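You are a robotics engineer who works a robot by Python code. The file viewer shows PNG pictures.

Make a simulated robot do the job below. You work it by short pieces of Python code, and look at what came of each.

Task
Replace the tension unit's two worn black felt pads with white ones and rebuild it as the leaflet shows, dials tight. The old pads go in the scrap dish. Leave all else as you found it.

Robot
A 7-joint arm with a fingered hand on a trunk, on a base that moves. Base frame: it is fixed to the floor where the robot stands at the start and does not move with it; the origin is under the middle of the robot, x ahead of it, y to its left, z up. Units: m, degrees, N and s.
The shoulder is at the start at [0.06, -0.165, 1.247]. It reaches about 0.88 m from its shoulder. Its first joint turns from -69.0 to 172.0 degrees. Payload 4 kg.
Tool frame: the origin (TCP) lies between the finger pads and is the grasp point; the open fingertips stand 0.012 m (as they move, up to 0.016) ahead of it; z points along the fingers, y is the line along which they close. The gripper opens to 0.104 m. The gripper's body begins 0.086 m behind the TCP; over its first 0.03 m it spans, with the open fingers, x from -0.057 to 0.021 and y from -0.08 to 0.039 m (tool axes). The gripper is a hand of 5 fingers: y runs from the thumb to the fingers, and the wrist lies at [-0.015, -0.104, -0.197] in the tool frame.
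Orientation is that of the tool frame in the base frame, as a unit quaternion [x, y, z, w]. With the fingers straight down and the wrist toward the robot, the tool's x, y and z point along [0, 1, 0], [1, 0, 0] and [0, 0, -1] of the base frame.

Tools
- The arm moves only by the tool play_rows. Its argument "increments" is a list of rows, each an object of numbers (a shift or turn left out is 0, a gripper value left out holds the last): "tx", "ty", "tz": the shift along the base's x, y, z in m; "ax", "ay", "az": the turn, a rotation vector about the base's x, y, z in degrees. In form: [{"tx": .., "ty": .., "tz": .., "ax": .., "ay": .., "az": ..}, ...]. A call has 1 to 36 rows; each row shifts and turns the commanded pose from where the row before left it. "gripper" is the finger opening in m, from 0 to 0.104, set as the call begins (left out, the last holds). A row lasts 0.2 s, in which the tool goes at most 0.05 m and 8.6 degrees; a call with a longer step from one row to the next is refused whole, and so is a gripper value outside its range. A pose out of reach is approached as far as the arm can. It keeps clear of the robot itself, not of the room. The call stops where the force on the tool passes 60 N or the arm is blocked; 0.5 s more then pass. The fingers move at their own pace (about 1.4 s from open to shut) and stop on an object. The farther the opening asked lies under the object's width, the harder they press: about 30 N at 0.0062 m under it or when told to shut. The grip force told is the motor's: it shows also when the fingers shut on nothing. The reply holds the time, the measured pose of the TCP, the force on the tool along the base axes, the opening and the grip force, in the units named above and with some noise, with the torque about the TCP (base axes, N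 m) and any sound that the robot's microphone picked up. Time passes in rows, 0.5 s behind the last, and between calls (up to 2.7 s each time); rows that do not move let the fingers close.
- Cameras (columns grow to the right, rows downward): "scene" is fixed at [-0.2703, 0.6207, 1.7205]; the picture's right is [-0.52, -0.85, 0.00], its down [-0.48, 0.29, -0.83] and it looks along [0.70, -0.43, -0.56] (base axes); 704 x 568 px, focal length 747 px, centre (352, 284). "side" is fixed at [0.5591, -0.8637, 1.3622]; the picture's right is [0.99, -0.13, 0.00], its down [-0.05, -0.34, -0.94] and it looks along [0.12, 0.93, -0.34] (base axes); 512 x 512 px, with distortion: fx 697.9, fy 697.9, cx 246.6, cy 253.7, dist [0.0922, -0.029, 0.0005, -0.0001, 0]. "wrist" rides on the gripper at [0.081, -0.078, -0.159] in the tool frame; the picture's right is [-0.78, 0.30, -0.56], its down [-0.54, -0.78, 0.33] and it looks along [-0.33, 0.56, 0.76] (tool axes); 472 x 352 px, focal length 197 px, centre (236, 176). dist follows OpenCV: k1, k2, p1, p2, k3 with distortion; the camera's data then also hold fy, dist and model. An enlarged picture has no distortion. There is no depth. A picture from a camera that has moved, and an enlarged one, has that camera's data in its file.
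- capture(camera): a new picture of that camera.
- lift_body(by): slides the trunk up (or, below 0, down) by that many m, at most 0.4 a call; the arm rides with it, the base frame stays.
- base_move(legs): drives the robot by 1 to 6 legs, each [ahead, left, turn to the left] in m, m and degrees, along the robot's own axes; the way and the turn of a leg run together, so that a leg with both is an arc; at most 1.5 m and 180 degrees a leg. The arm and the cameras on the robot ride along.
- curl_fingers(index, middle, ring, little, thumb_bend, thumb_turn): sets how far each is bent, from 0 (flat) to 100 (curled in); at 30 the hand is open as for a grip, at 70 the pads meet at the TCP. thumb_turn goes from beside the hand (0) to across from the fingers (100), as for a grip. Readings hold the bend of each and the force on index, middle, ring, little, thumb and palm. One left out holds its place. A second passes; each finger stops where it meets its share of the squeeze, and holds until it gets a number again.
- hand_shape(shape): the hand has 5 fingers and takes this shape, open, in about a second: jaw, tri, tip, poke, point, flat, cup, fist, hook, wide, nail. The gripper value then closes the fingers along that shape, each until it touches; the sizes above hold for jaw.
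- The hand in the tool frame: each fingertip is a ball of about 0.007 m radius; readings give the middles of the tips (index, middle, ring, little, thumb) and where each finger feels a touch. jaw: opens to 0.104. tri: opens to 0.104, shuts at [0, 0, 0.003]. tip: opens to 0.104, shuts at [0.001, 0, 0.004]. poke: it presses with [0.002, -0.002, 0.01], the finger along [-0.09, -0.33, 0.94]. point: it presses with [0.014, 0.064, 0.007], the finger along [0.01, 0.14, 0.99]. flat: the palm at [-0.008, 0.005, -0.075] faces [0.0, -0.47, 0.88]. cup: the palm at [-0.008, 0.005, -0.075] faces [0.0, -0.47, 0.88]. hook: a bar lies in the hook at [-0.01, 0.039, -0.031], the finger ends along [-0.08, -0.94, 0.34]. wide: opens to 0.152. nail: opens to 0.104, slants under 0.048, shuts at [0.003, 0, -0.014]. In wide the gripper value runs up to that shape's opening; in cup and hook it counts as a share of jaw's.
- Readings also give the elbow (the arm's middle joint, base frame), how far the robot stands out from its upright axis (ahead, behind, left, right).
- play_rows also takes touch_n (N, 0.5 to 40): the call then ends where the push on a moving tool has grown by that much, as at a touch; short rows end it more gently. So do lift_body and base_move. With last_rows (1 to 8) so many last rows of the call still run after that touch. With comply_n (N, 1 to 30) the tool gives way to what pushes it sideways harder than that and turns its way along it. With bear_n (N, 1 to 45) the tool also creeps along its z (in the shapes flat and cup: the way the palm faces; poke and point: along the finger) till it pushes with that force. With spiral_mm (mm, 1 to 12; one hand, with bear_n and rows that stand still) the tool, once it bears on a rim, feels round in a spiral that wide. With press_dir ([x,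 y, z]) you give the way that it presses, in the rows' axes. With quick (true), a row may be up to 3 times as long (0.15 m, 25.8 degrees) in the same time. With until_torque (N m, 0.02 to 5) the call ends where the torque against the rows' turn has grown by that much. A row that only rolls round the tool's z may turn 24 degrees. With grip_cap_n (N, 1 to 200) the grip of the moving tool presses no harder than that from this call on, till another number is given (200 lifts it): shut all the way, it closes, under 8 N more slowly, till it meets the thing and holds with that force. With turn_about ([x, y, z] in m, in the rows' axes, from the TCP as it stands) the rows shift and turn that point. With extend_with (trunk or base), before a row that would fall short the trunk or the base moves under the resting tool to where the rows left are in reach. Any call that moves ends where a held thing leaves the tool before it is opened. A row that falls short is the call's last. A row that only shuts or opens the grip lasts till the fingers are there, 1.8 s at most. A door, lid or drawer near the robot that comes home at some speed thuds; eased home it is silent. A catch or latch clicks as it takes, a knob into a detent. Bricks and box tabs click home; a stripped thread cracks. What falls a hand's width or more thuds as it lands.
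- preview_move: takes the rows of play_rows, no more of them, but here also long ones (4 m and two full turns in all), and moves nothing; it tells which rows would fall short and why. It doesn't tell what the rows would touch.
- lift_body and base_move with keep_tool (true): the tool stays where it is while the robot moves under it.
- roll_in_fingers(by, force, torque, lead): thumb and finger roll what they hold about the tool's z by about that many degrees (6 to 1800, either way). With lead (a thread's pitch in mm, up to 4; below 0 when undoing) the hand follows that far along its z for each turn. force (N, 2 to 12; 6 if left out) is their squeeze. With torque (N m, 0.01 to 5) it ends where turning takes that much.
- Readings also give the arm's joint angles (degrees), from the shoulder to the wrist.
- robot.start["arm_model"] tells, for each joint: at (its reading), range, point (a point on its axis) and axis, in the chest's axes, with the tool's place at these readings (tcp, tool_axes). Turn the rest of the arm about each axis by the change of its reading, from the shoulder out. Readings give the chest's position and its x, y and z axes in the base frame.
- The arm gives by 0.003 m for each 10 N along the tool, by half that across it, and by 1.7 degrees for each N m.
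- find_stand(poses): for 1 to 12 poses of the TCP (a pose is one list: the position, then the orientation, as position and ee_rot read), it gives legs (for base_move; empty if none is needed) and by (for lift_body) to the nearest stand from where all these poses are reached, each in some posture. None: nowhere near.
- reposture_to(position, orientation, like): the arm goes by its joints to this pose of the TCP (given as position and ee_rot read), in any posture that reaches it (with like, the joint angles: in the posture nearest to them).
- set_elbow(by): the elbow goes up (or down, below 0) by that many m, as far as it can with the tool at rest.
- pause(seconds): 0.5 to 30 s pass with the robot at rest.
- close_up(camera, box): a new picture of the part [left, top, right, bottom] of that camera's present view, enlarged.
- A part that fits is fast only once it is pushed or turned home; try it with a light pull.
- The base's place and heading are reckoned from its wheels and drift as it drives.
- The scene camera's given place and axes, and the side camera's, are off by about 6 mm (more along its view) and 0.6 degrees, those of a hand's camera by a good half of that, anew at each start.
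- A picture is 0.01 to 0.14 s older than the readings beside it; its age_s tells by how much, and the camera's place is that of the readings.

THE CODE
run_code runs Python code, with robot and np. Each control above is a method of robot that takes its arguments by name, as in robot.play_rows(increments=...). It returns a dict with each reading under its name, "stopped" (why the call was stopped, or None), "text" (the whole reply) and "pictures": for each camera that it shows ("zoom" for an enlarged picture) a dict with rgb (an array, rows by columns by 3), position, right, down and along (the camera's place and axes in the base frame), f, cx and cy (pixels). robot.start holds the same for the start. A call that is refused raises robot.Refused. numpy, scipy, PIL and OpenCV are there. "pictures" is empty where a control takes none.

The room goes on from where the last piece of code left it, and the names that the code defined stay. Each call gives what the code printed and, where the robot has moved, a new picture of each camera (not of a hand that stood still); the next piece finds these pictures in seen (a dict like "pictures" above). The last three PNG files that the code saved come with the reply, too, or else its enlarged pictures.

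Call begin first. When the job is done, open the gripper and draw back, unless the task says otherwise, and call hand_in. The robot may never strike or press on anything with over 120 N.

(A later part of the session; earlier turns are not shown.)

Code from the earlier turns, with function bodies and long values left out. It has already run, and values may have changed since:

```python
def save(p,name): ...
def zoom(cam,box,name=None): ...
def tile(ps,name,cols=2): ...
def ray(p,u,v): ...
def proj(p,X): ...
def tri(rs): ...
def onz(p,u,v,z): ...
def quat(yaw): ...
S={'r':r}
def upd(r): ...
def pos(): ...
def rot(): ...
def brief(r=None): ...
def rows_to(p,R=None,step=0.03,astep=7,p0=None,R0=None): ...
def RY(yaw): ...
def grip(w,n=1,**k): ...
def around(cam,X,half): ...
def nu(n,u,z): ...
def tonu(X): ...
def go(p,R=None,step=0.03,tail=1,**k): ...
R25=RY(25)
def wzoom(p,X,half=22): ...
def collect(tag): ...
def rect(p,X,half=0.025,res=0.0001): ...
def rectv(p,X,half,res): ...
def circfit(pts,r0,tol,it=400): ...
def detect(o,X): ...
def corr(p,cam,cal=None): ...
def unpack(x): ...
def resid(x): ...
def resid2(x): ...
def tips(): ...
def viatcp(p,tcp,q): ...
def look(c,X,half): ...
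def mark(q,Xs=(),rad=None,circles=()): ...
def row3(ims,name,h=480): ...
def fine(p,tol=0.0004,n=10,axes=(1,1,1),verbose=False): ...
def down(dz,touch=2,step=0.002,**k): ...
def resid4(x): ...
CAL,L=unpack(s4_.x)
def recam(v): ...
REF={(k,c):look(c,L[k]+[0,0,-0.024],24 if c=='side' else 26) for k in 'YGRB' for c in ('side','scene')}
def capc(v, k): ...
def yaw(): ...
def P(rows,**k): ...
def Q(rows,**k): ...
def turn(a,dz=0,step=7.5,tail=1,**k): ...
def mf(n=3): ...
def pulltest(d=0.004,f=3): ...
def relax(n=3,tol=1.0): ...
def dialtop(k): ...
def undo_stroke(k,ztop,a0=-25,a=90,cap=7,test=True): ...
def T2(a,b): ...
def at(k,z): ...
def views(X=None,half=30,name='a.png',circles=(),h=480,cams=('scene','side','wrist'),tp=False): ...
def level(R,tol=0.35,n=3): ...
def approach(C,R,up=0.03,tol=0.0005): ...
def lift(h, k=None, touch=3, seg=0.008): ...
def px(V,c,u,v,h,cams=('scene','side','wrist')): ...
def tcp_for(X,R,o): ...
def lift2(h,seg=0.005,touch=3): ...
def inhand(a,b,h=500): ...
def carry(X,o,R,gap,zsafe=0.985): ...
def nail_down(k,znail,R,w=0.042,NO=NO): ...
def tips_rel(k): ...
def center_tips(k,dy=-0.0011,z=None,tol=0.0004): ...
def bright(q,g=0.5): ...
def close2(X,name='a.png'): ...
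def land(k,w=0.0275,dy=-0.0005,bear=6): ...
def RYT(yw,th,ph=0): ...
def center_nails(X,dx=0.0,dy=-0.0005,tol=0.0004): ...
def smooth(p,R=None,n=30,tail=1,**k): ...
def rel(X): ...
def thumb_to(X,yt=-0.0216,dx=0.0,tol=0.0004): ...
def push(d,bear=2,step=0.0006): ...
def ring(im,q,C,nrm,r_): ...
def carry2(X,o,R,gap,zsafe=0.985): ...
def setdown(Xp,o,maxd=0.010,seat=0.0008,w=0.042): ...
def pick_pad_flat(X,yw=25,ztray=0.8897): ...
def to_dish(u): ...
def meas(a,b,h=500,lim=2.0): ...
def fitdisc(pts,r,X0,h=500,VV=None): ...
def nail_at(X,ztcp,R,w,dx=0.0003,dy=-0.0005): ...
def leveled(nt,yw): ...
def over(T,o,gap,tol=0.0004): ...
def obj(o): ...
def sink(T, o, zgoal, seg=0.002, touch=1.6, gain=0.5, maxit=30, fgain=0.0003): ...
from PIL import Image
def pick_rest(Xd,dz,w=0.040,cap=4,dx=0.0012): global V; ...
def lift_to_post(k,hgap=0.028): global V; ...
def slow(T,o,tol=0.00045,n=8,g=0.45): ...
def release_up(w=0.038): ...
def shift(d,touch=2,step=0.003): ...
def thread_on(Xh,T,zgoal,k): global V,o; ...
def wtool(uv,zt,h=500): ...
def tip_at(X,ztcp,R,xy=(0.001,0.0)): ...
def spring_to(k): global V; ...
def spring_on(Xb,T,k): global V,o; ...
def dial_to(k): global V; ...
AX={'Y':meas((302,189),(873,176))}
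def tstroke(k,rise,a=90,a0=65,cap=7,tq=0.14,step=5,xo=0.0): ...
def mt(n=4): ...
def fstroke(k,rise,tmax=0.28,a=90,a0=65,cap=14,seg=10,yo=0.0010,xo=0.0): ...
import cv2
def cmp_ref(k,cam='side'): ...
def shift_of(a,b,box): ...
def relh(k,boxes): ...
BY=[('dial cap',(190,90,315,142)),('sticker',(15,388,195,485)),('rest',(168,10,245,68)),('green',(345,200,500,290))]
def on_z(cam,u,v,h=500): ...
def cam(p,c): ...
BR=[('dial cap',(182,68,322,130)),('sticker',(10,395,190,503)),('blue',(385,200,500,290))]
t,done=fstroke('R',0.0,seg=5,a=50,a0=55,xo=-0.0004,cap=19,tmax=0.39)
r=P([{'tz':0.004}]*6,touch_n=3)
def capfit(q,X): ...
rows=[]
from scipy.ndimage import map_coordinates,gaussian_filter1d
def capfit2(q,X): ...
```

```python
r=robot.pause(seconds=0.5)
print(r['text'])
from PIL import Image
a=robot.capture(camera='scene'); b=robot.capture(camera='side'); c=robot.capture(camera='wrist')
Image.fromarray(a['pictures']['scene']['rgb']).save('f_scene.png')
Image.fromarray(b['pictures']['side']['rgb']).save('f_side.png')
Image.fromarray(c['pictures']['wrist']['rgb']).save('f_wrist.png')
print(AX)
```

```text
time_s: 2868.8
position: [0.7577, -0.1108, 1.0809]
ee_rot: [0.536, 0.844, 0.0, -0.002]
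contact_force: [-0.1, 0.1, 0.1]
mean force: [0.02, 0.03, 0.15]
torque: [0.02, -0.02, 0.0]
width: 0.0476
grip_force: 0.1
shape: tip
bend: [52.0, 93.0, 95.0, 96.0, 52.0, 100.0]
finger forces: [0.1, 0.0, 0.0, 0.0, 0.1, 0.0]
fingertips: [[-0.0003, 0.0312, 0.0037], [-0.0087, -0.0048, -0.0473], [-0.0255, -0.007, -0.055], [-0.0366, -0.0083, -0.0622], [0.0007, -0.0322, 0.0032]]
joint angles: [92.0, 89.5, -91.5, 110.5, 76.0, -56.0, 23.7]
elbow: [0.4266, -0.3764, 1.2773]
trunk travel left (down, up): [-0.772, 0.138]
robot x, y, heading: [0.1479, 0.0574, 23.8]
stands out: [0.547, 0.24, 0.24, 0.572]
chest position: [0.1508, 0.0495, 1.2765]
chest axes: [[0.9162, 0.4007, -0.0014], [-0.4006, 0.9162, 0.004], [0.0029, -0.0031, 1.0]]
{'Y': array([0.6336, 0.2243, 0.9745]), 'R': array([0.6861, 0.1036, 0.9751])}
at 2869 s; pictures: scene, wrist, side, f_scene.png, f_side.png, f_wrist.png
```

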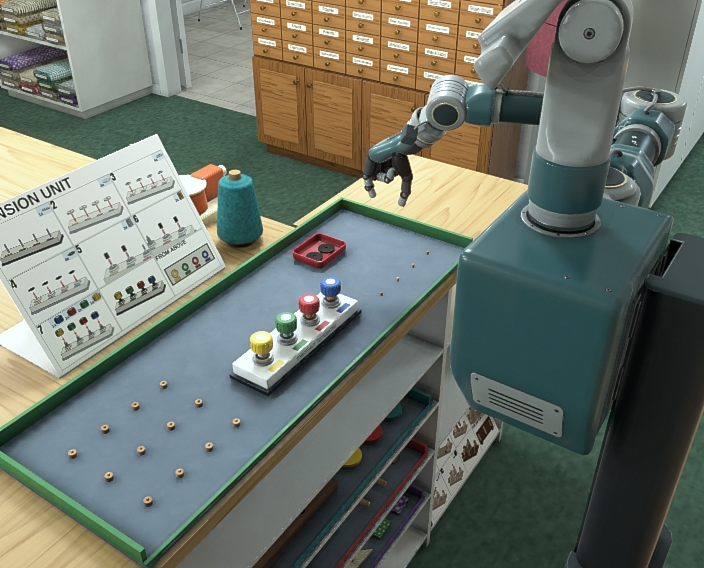

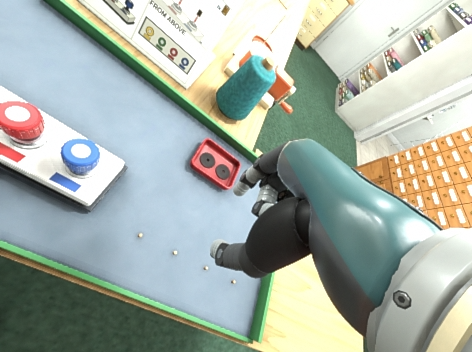

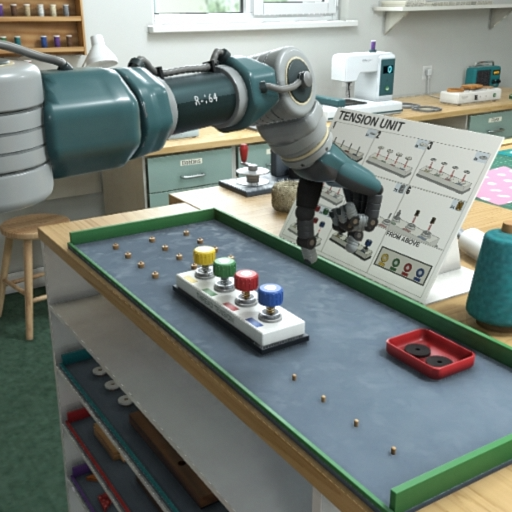

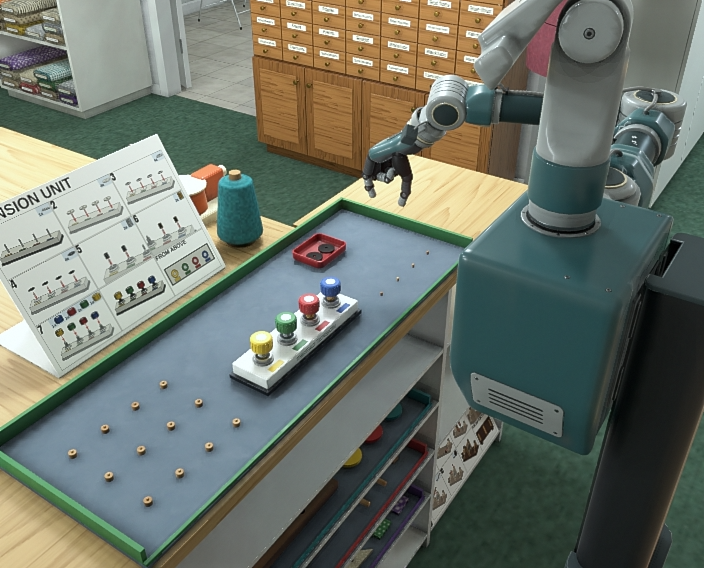

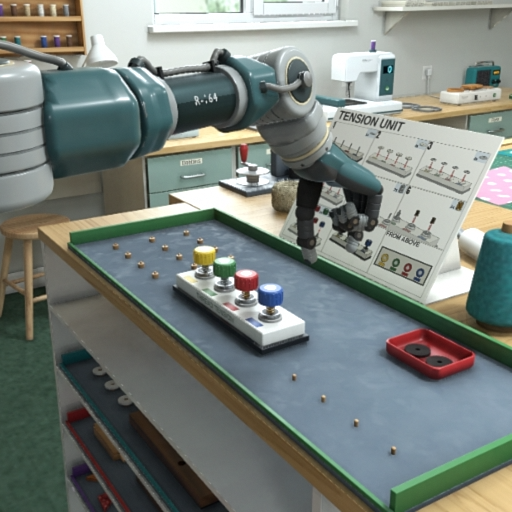

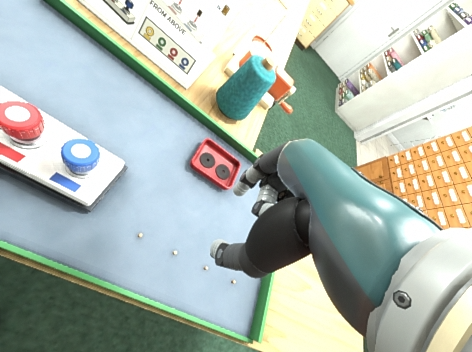

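```python
a=robot.close_up(camera='side',box=[175,230,310,355])
Image.fromarray(a['pictures']['zoom']['rgb']).save('z1.png')
b=robot.close_up(camera='scene',box=[225,268,370,398])
Image.fromarray(b['pictures']['zoom']['rgb']).save('z2.png')
c=robot.close_up(camera='scene',box=[0,135,230,380])
Image.fromarray(c['pictures']['zoom']['rgb']).save('z3.png')
```

```text
at 2869 s; pictures: z1.png, z2.png, z3.png
```

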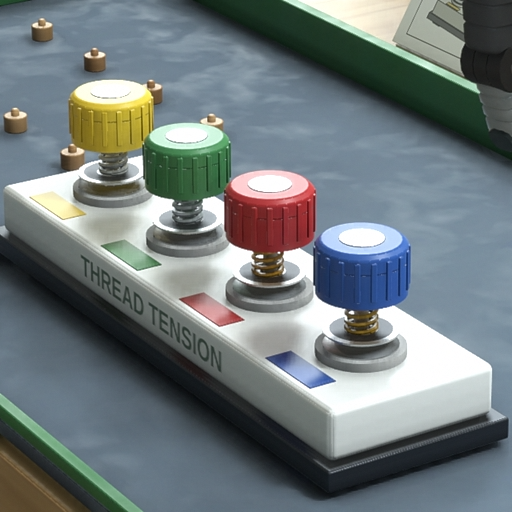

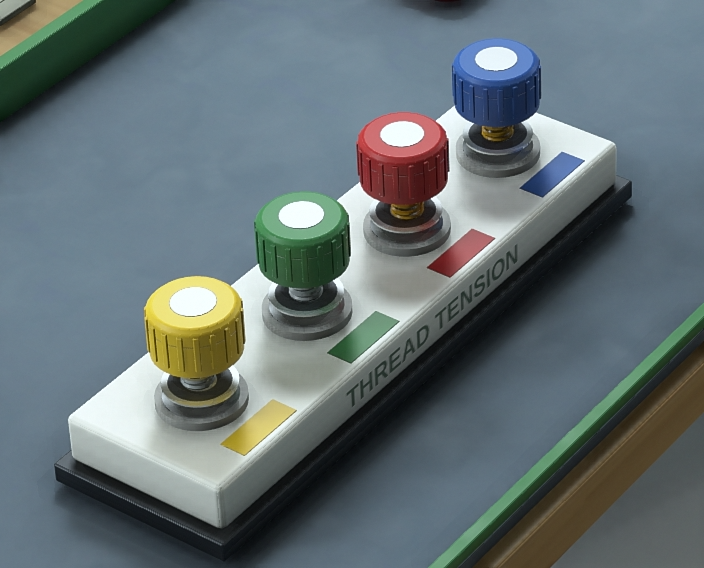

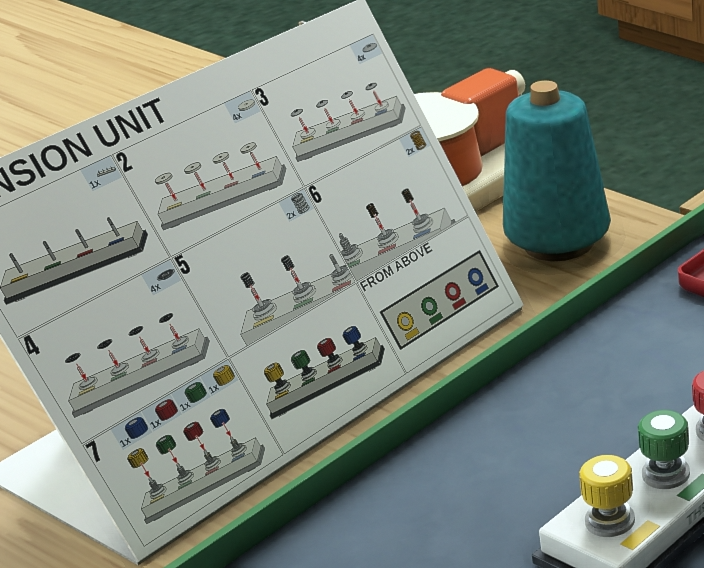

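```python
smooth([AX['R'][0],AX['R'][1],1.06],R25,n=24,tail=1)
smooth([AX['R'][0],AX['R'][1],0.995],R25,n=14,tail=2,touch_n=4)
print(pos(),yaw(),L['R'],S['r']['width'],S['r']['contact_force'],S['r']['stopped'])
V=views(np.r_[AX['R'][:2],0.975],45,'a.png')
```

```text
[0.6857 0.1034 0.9945] 25.163158249389834 [0.6867 0.104  0.9709] 0.0476 [-0.1, -0.4, 1.0] None
at 2878 s; pictures: scene, wrist, side, a.png
```

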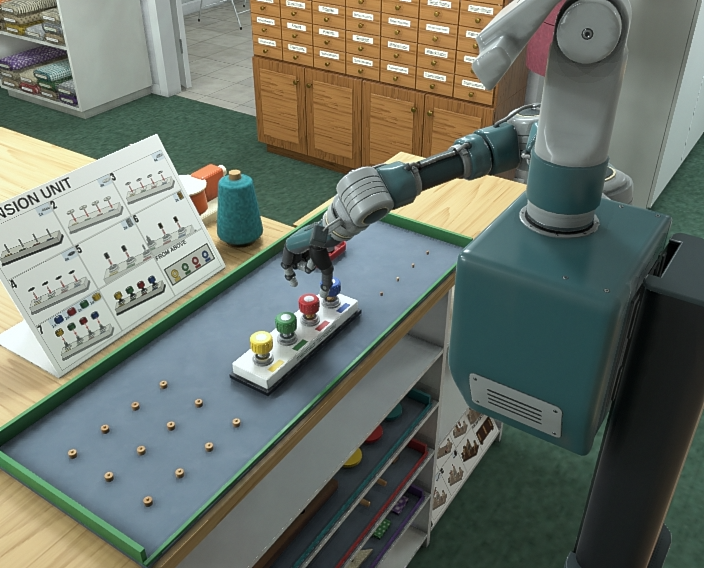

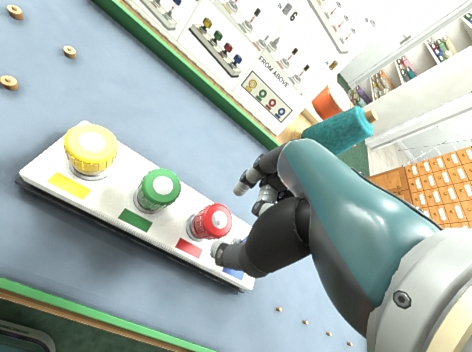

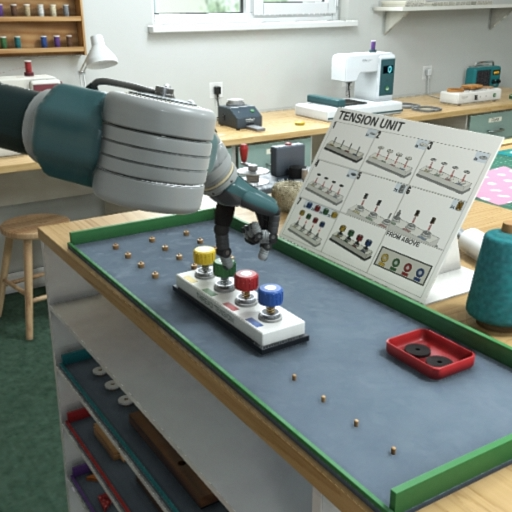

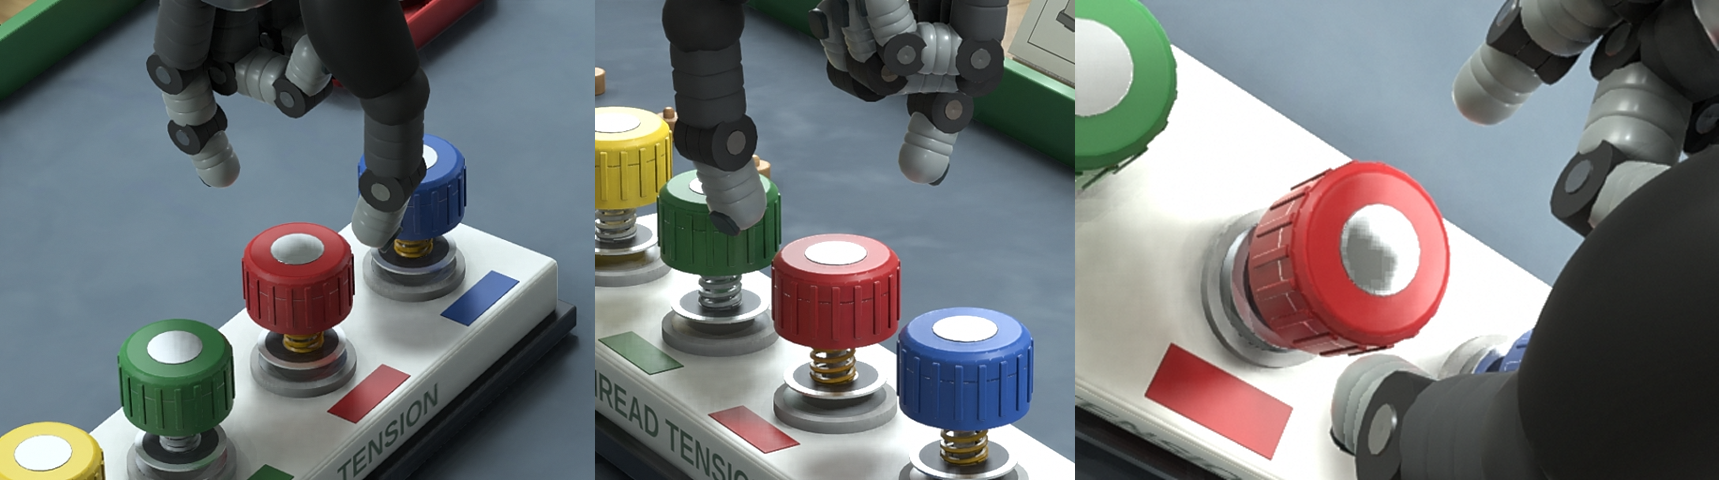

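```python
print(S['r']['joint angles'],S['r']['elbow'])
r=smooth([AX['R'][0],AX['R'][1],0.964],R25,n=12,tail=2,touch_n=3)
print(pos(),S['r']['stopped'],S['r']['contact_force'],S['r']['finger forces'])
if not S['r']['stopped']:
    print(fstroke('R',0.0,seg=5,a=30,a0=45,xo=-0.0004,cap=17,tmax=0.35))
print(pos(),yaw(),S['r']['joint angles'])
V=views(np.r_[AX['R'][:2],0.965],45,'a.png')
```

```text
[77.9, 60.9, -91.5, 121.5, 43.8, -66.7, 69.2] [0.5482, -0.2622, 1.2369]
[0.6871 0.1041 0.9663] None [0.5, 0.7, 0.0] [0.0, 0.0, 0.0, 0.0, 0.0, 0.0]
F0 [-0.1 -1.2 -0.2] T0 -0.025 w 0.0302
(5, 0.073, [2.1, -2.0, -1.2], '') (10, 0.247, [1.5, -1.8, -0.1], '') (15, 0.383, [-2.7, 0.4, -0.1], '') [17.8, 0.0, 0.1, 0.1, 18.4, 0.0] [[0.0, 0.0171, 0.003], None, None, None, [0.0006, -0.0183, 0.0035]]
(np.float64(14.56692592890322), True)
[0.686  0.1042 0.9639] 29.58613196325403 [74.9, 61.1, -93.9, 119.0, 40.6, -59.7, 66.3]
at 2897 s; pictures: scene, wrist, side, a.png
```

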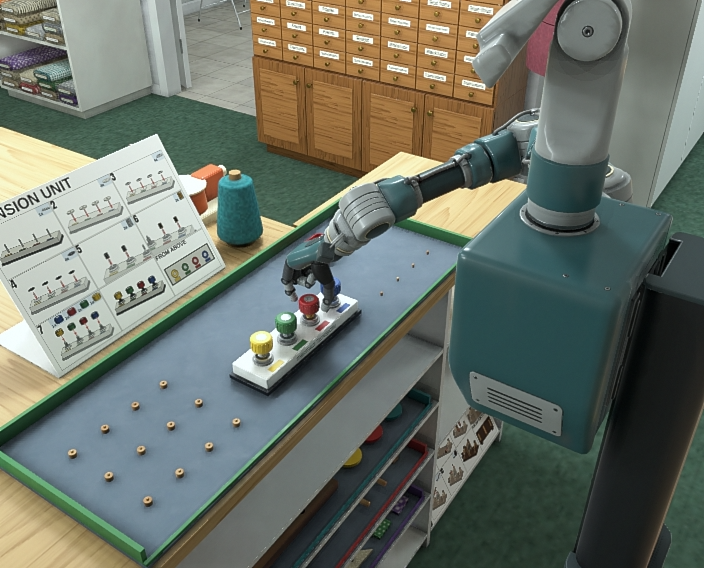

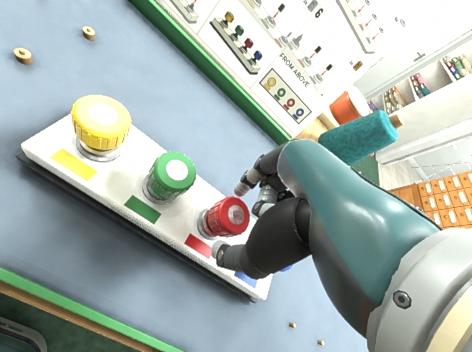

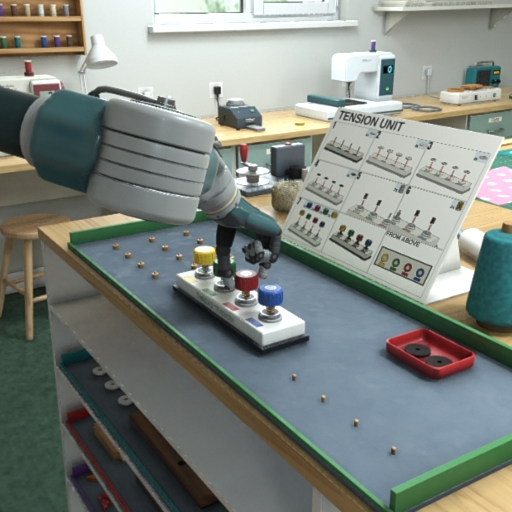

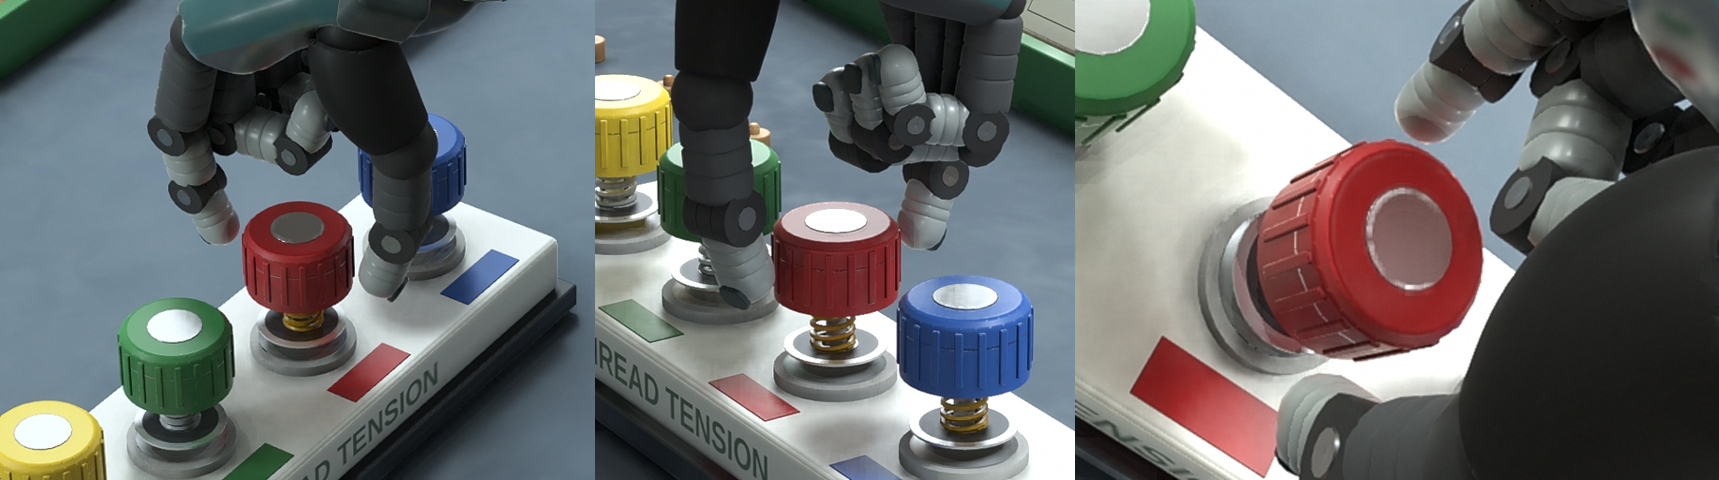

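```python
p=pos()
smooth([p[0],p[1],1.06],R25,n=16,tail=1)
smooth(nu(0.62,-0.42,1.12),R25,n=28,tail=1)
grip(0.09,5)
r=robot.pause(seconds=2); print(r['text'])
relh('R',BR); relh('Y',BY)
a=robot.close_up(camera='side',box=[175,230,310,355])
Image.fromarray(a['pictures']['zoom']['rgb']).save('z1.png')
b=robot.close_up(camera='scene',box=[215,215,385,398])
Image.fromarray(b['pictures']['zoom']['rgb']).save('z2.png')
c=robot.close_up(camera='side',box=[380,305,480,400])
Image.fromarray(c['pictures']['zoom']['rgb']).save('z3.png')
```

```text
time_s: 2909.9
position: [0.7396, -0.1169, 1.1191]
ee_rot: [0.539, 0.842, 0.002, 0.002]
contact_force: [-0.2, 0.6, -0.1]
mean force: [-0.1, 0.02, -0.09]
torque: [-0.02, 0.0, 0.0]
width: 0.0895
grip_force: 0.1
shape: tip
bend: [35.0, 93.0, 95.0, 96.0, 35.0, 98.0]
finger forces: [0.0, 0.1, 0.0, 0.1, 0.0, 0.0]
fingertips: [[-0.0008, 0.0522, 0.0043], [-0.0076, -0.0043, -0.0476], [-0.0251, -0.007, -0.0564], [-0.037, -0.0084, -0.0618], [-0.0001, -0.0525, 0.0037]]
joint angles: [90.2, 92.3, -81.4, 113.9, 79.4, -63.2, 23.0]
elbow: [0.4101, -0.3829, 1.2738]
trunk travel left (down, up): [-0.764, 0.146]
robot x, y, heading: [0.1479, 0.0574, 23.8]
stands out: [0.535, 0.24, 0.24, 0.573]
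chest position: [0.1499, 0.0493, 1.269]
chest axes: [[0.9162, 0.4006, -0.0013], [-0.4006, 0.9162, 0.004], [0.0028, -0.0031, 1.0]]
(512, 512, 3) (512, 512, 3) 251.5 251.5 -109.6 -109.6
dial cap -0.622 0.23 0.978
sticker -0.717 0.295 0.924
blue -0.559 0.283 0.998
(512, 512, 3) (512, 512, 3) 699.6 699.6 167.3 167.3
dial cap -0.835 0.305 0.971
sticker -0.856 0.35 0.967
rest -0.396 0.12 0.994
green -0.709 0.3 0.93
at 2910 s; pictures: scene, wrist, side, z1.png, z2.png, z3.png
```

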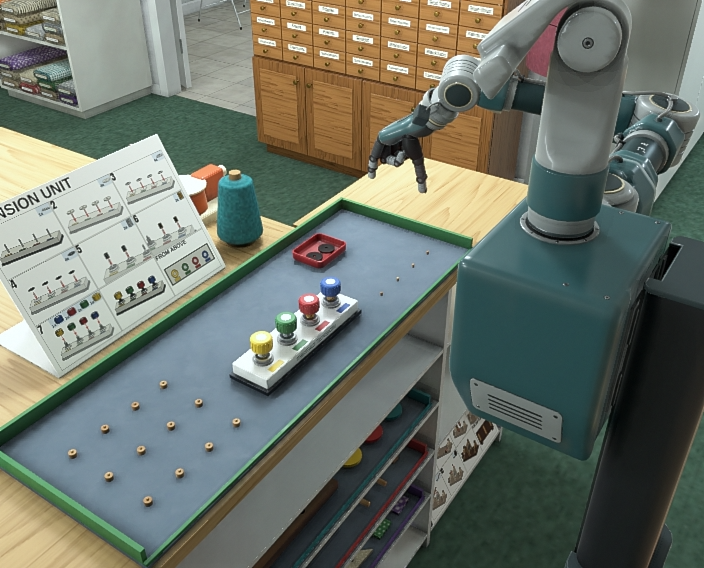

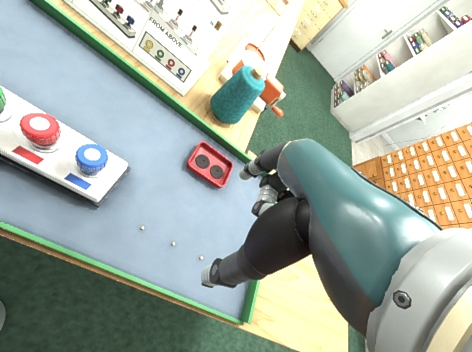

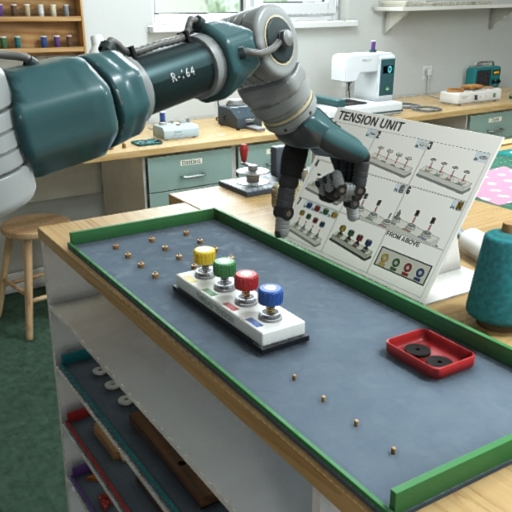

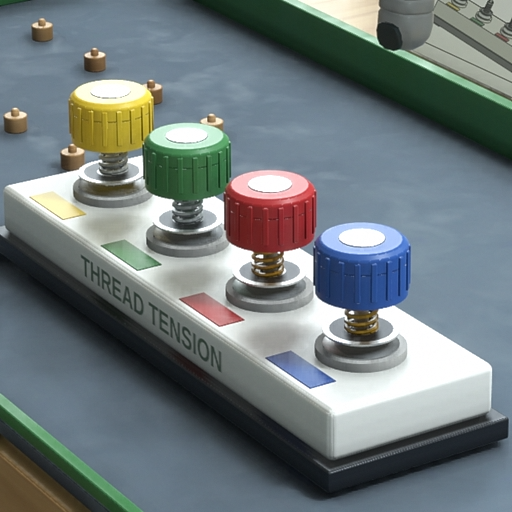

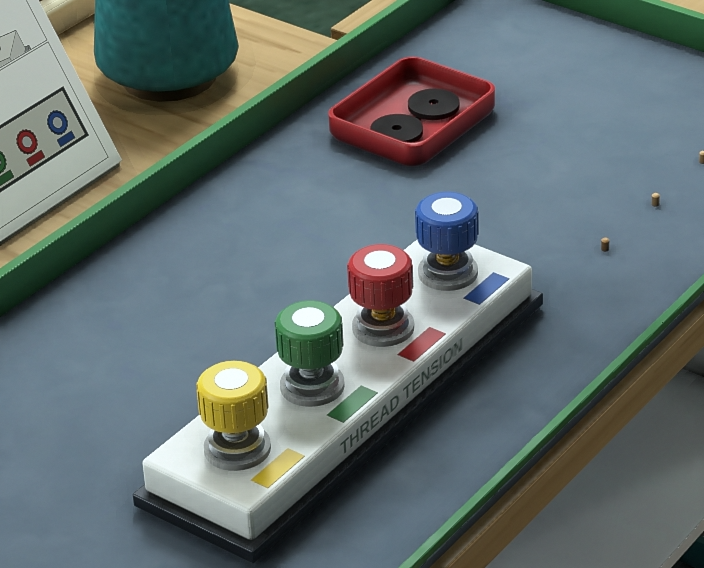

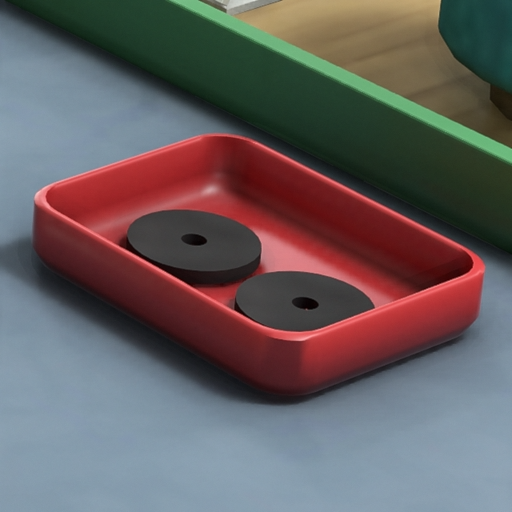

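Request:
hand_in()

```text
Handed in.
```

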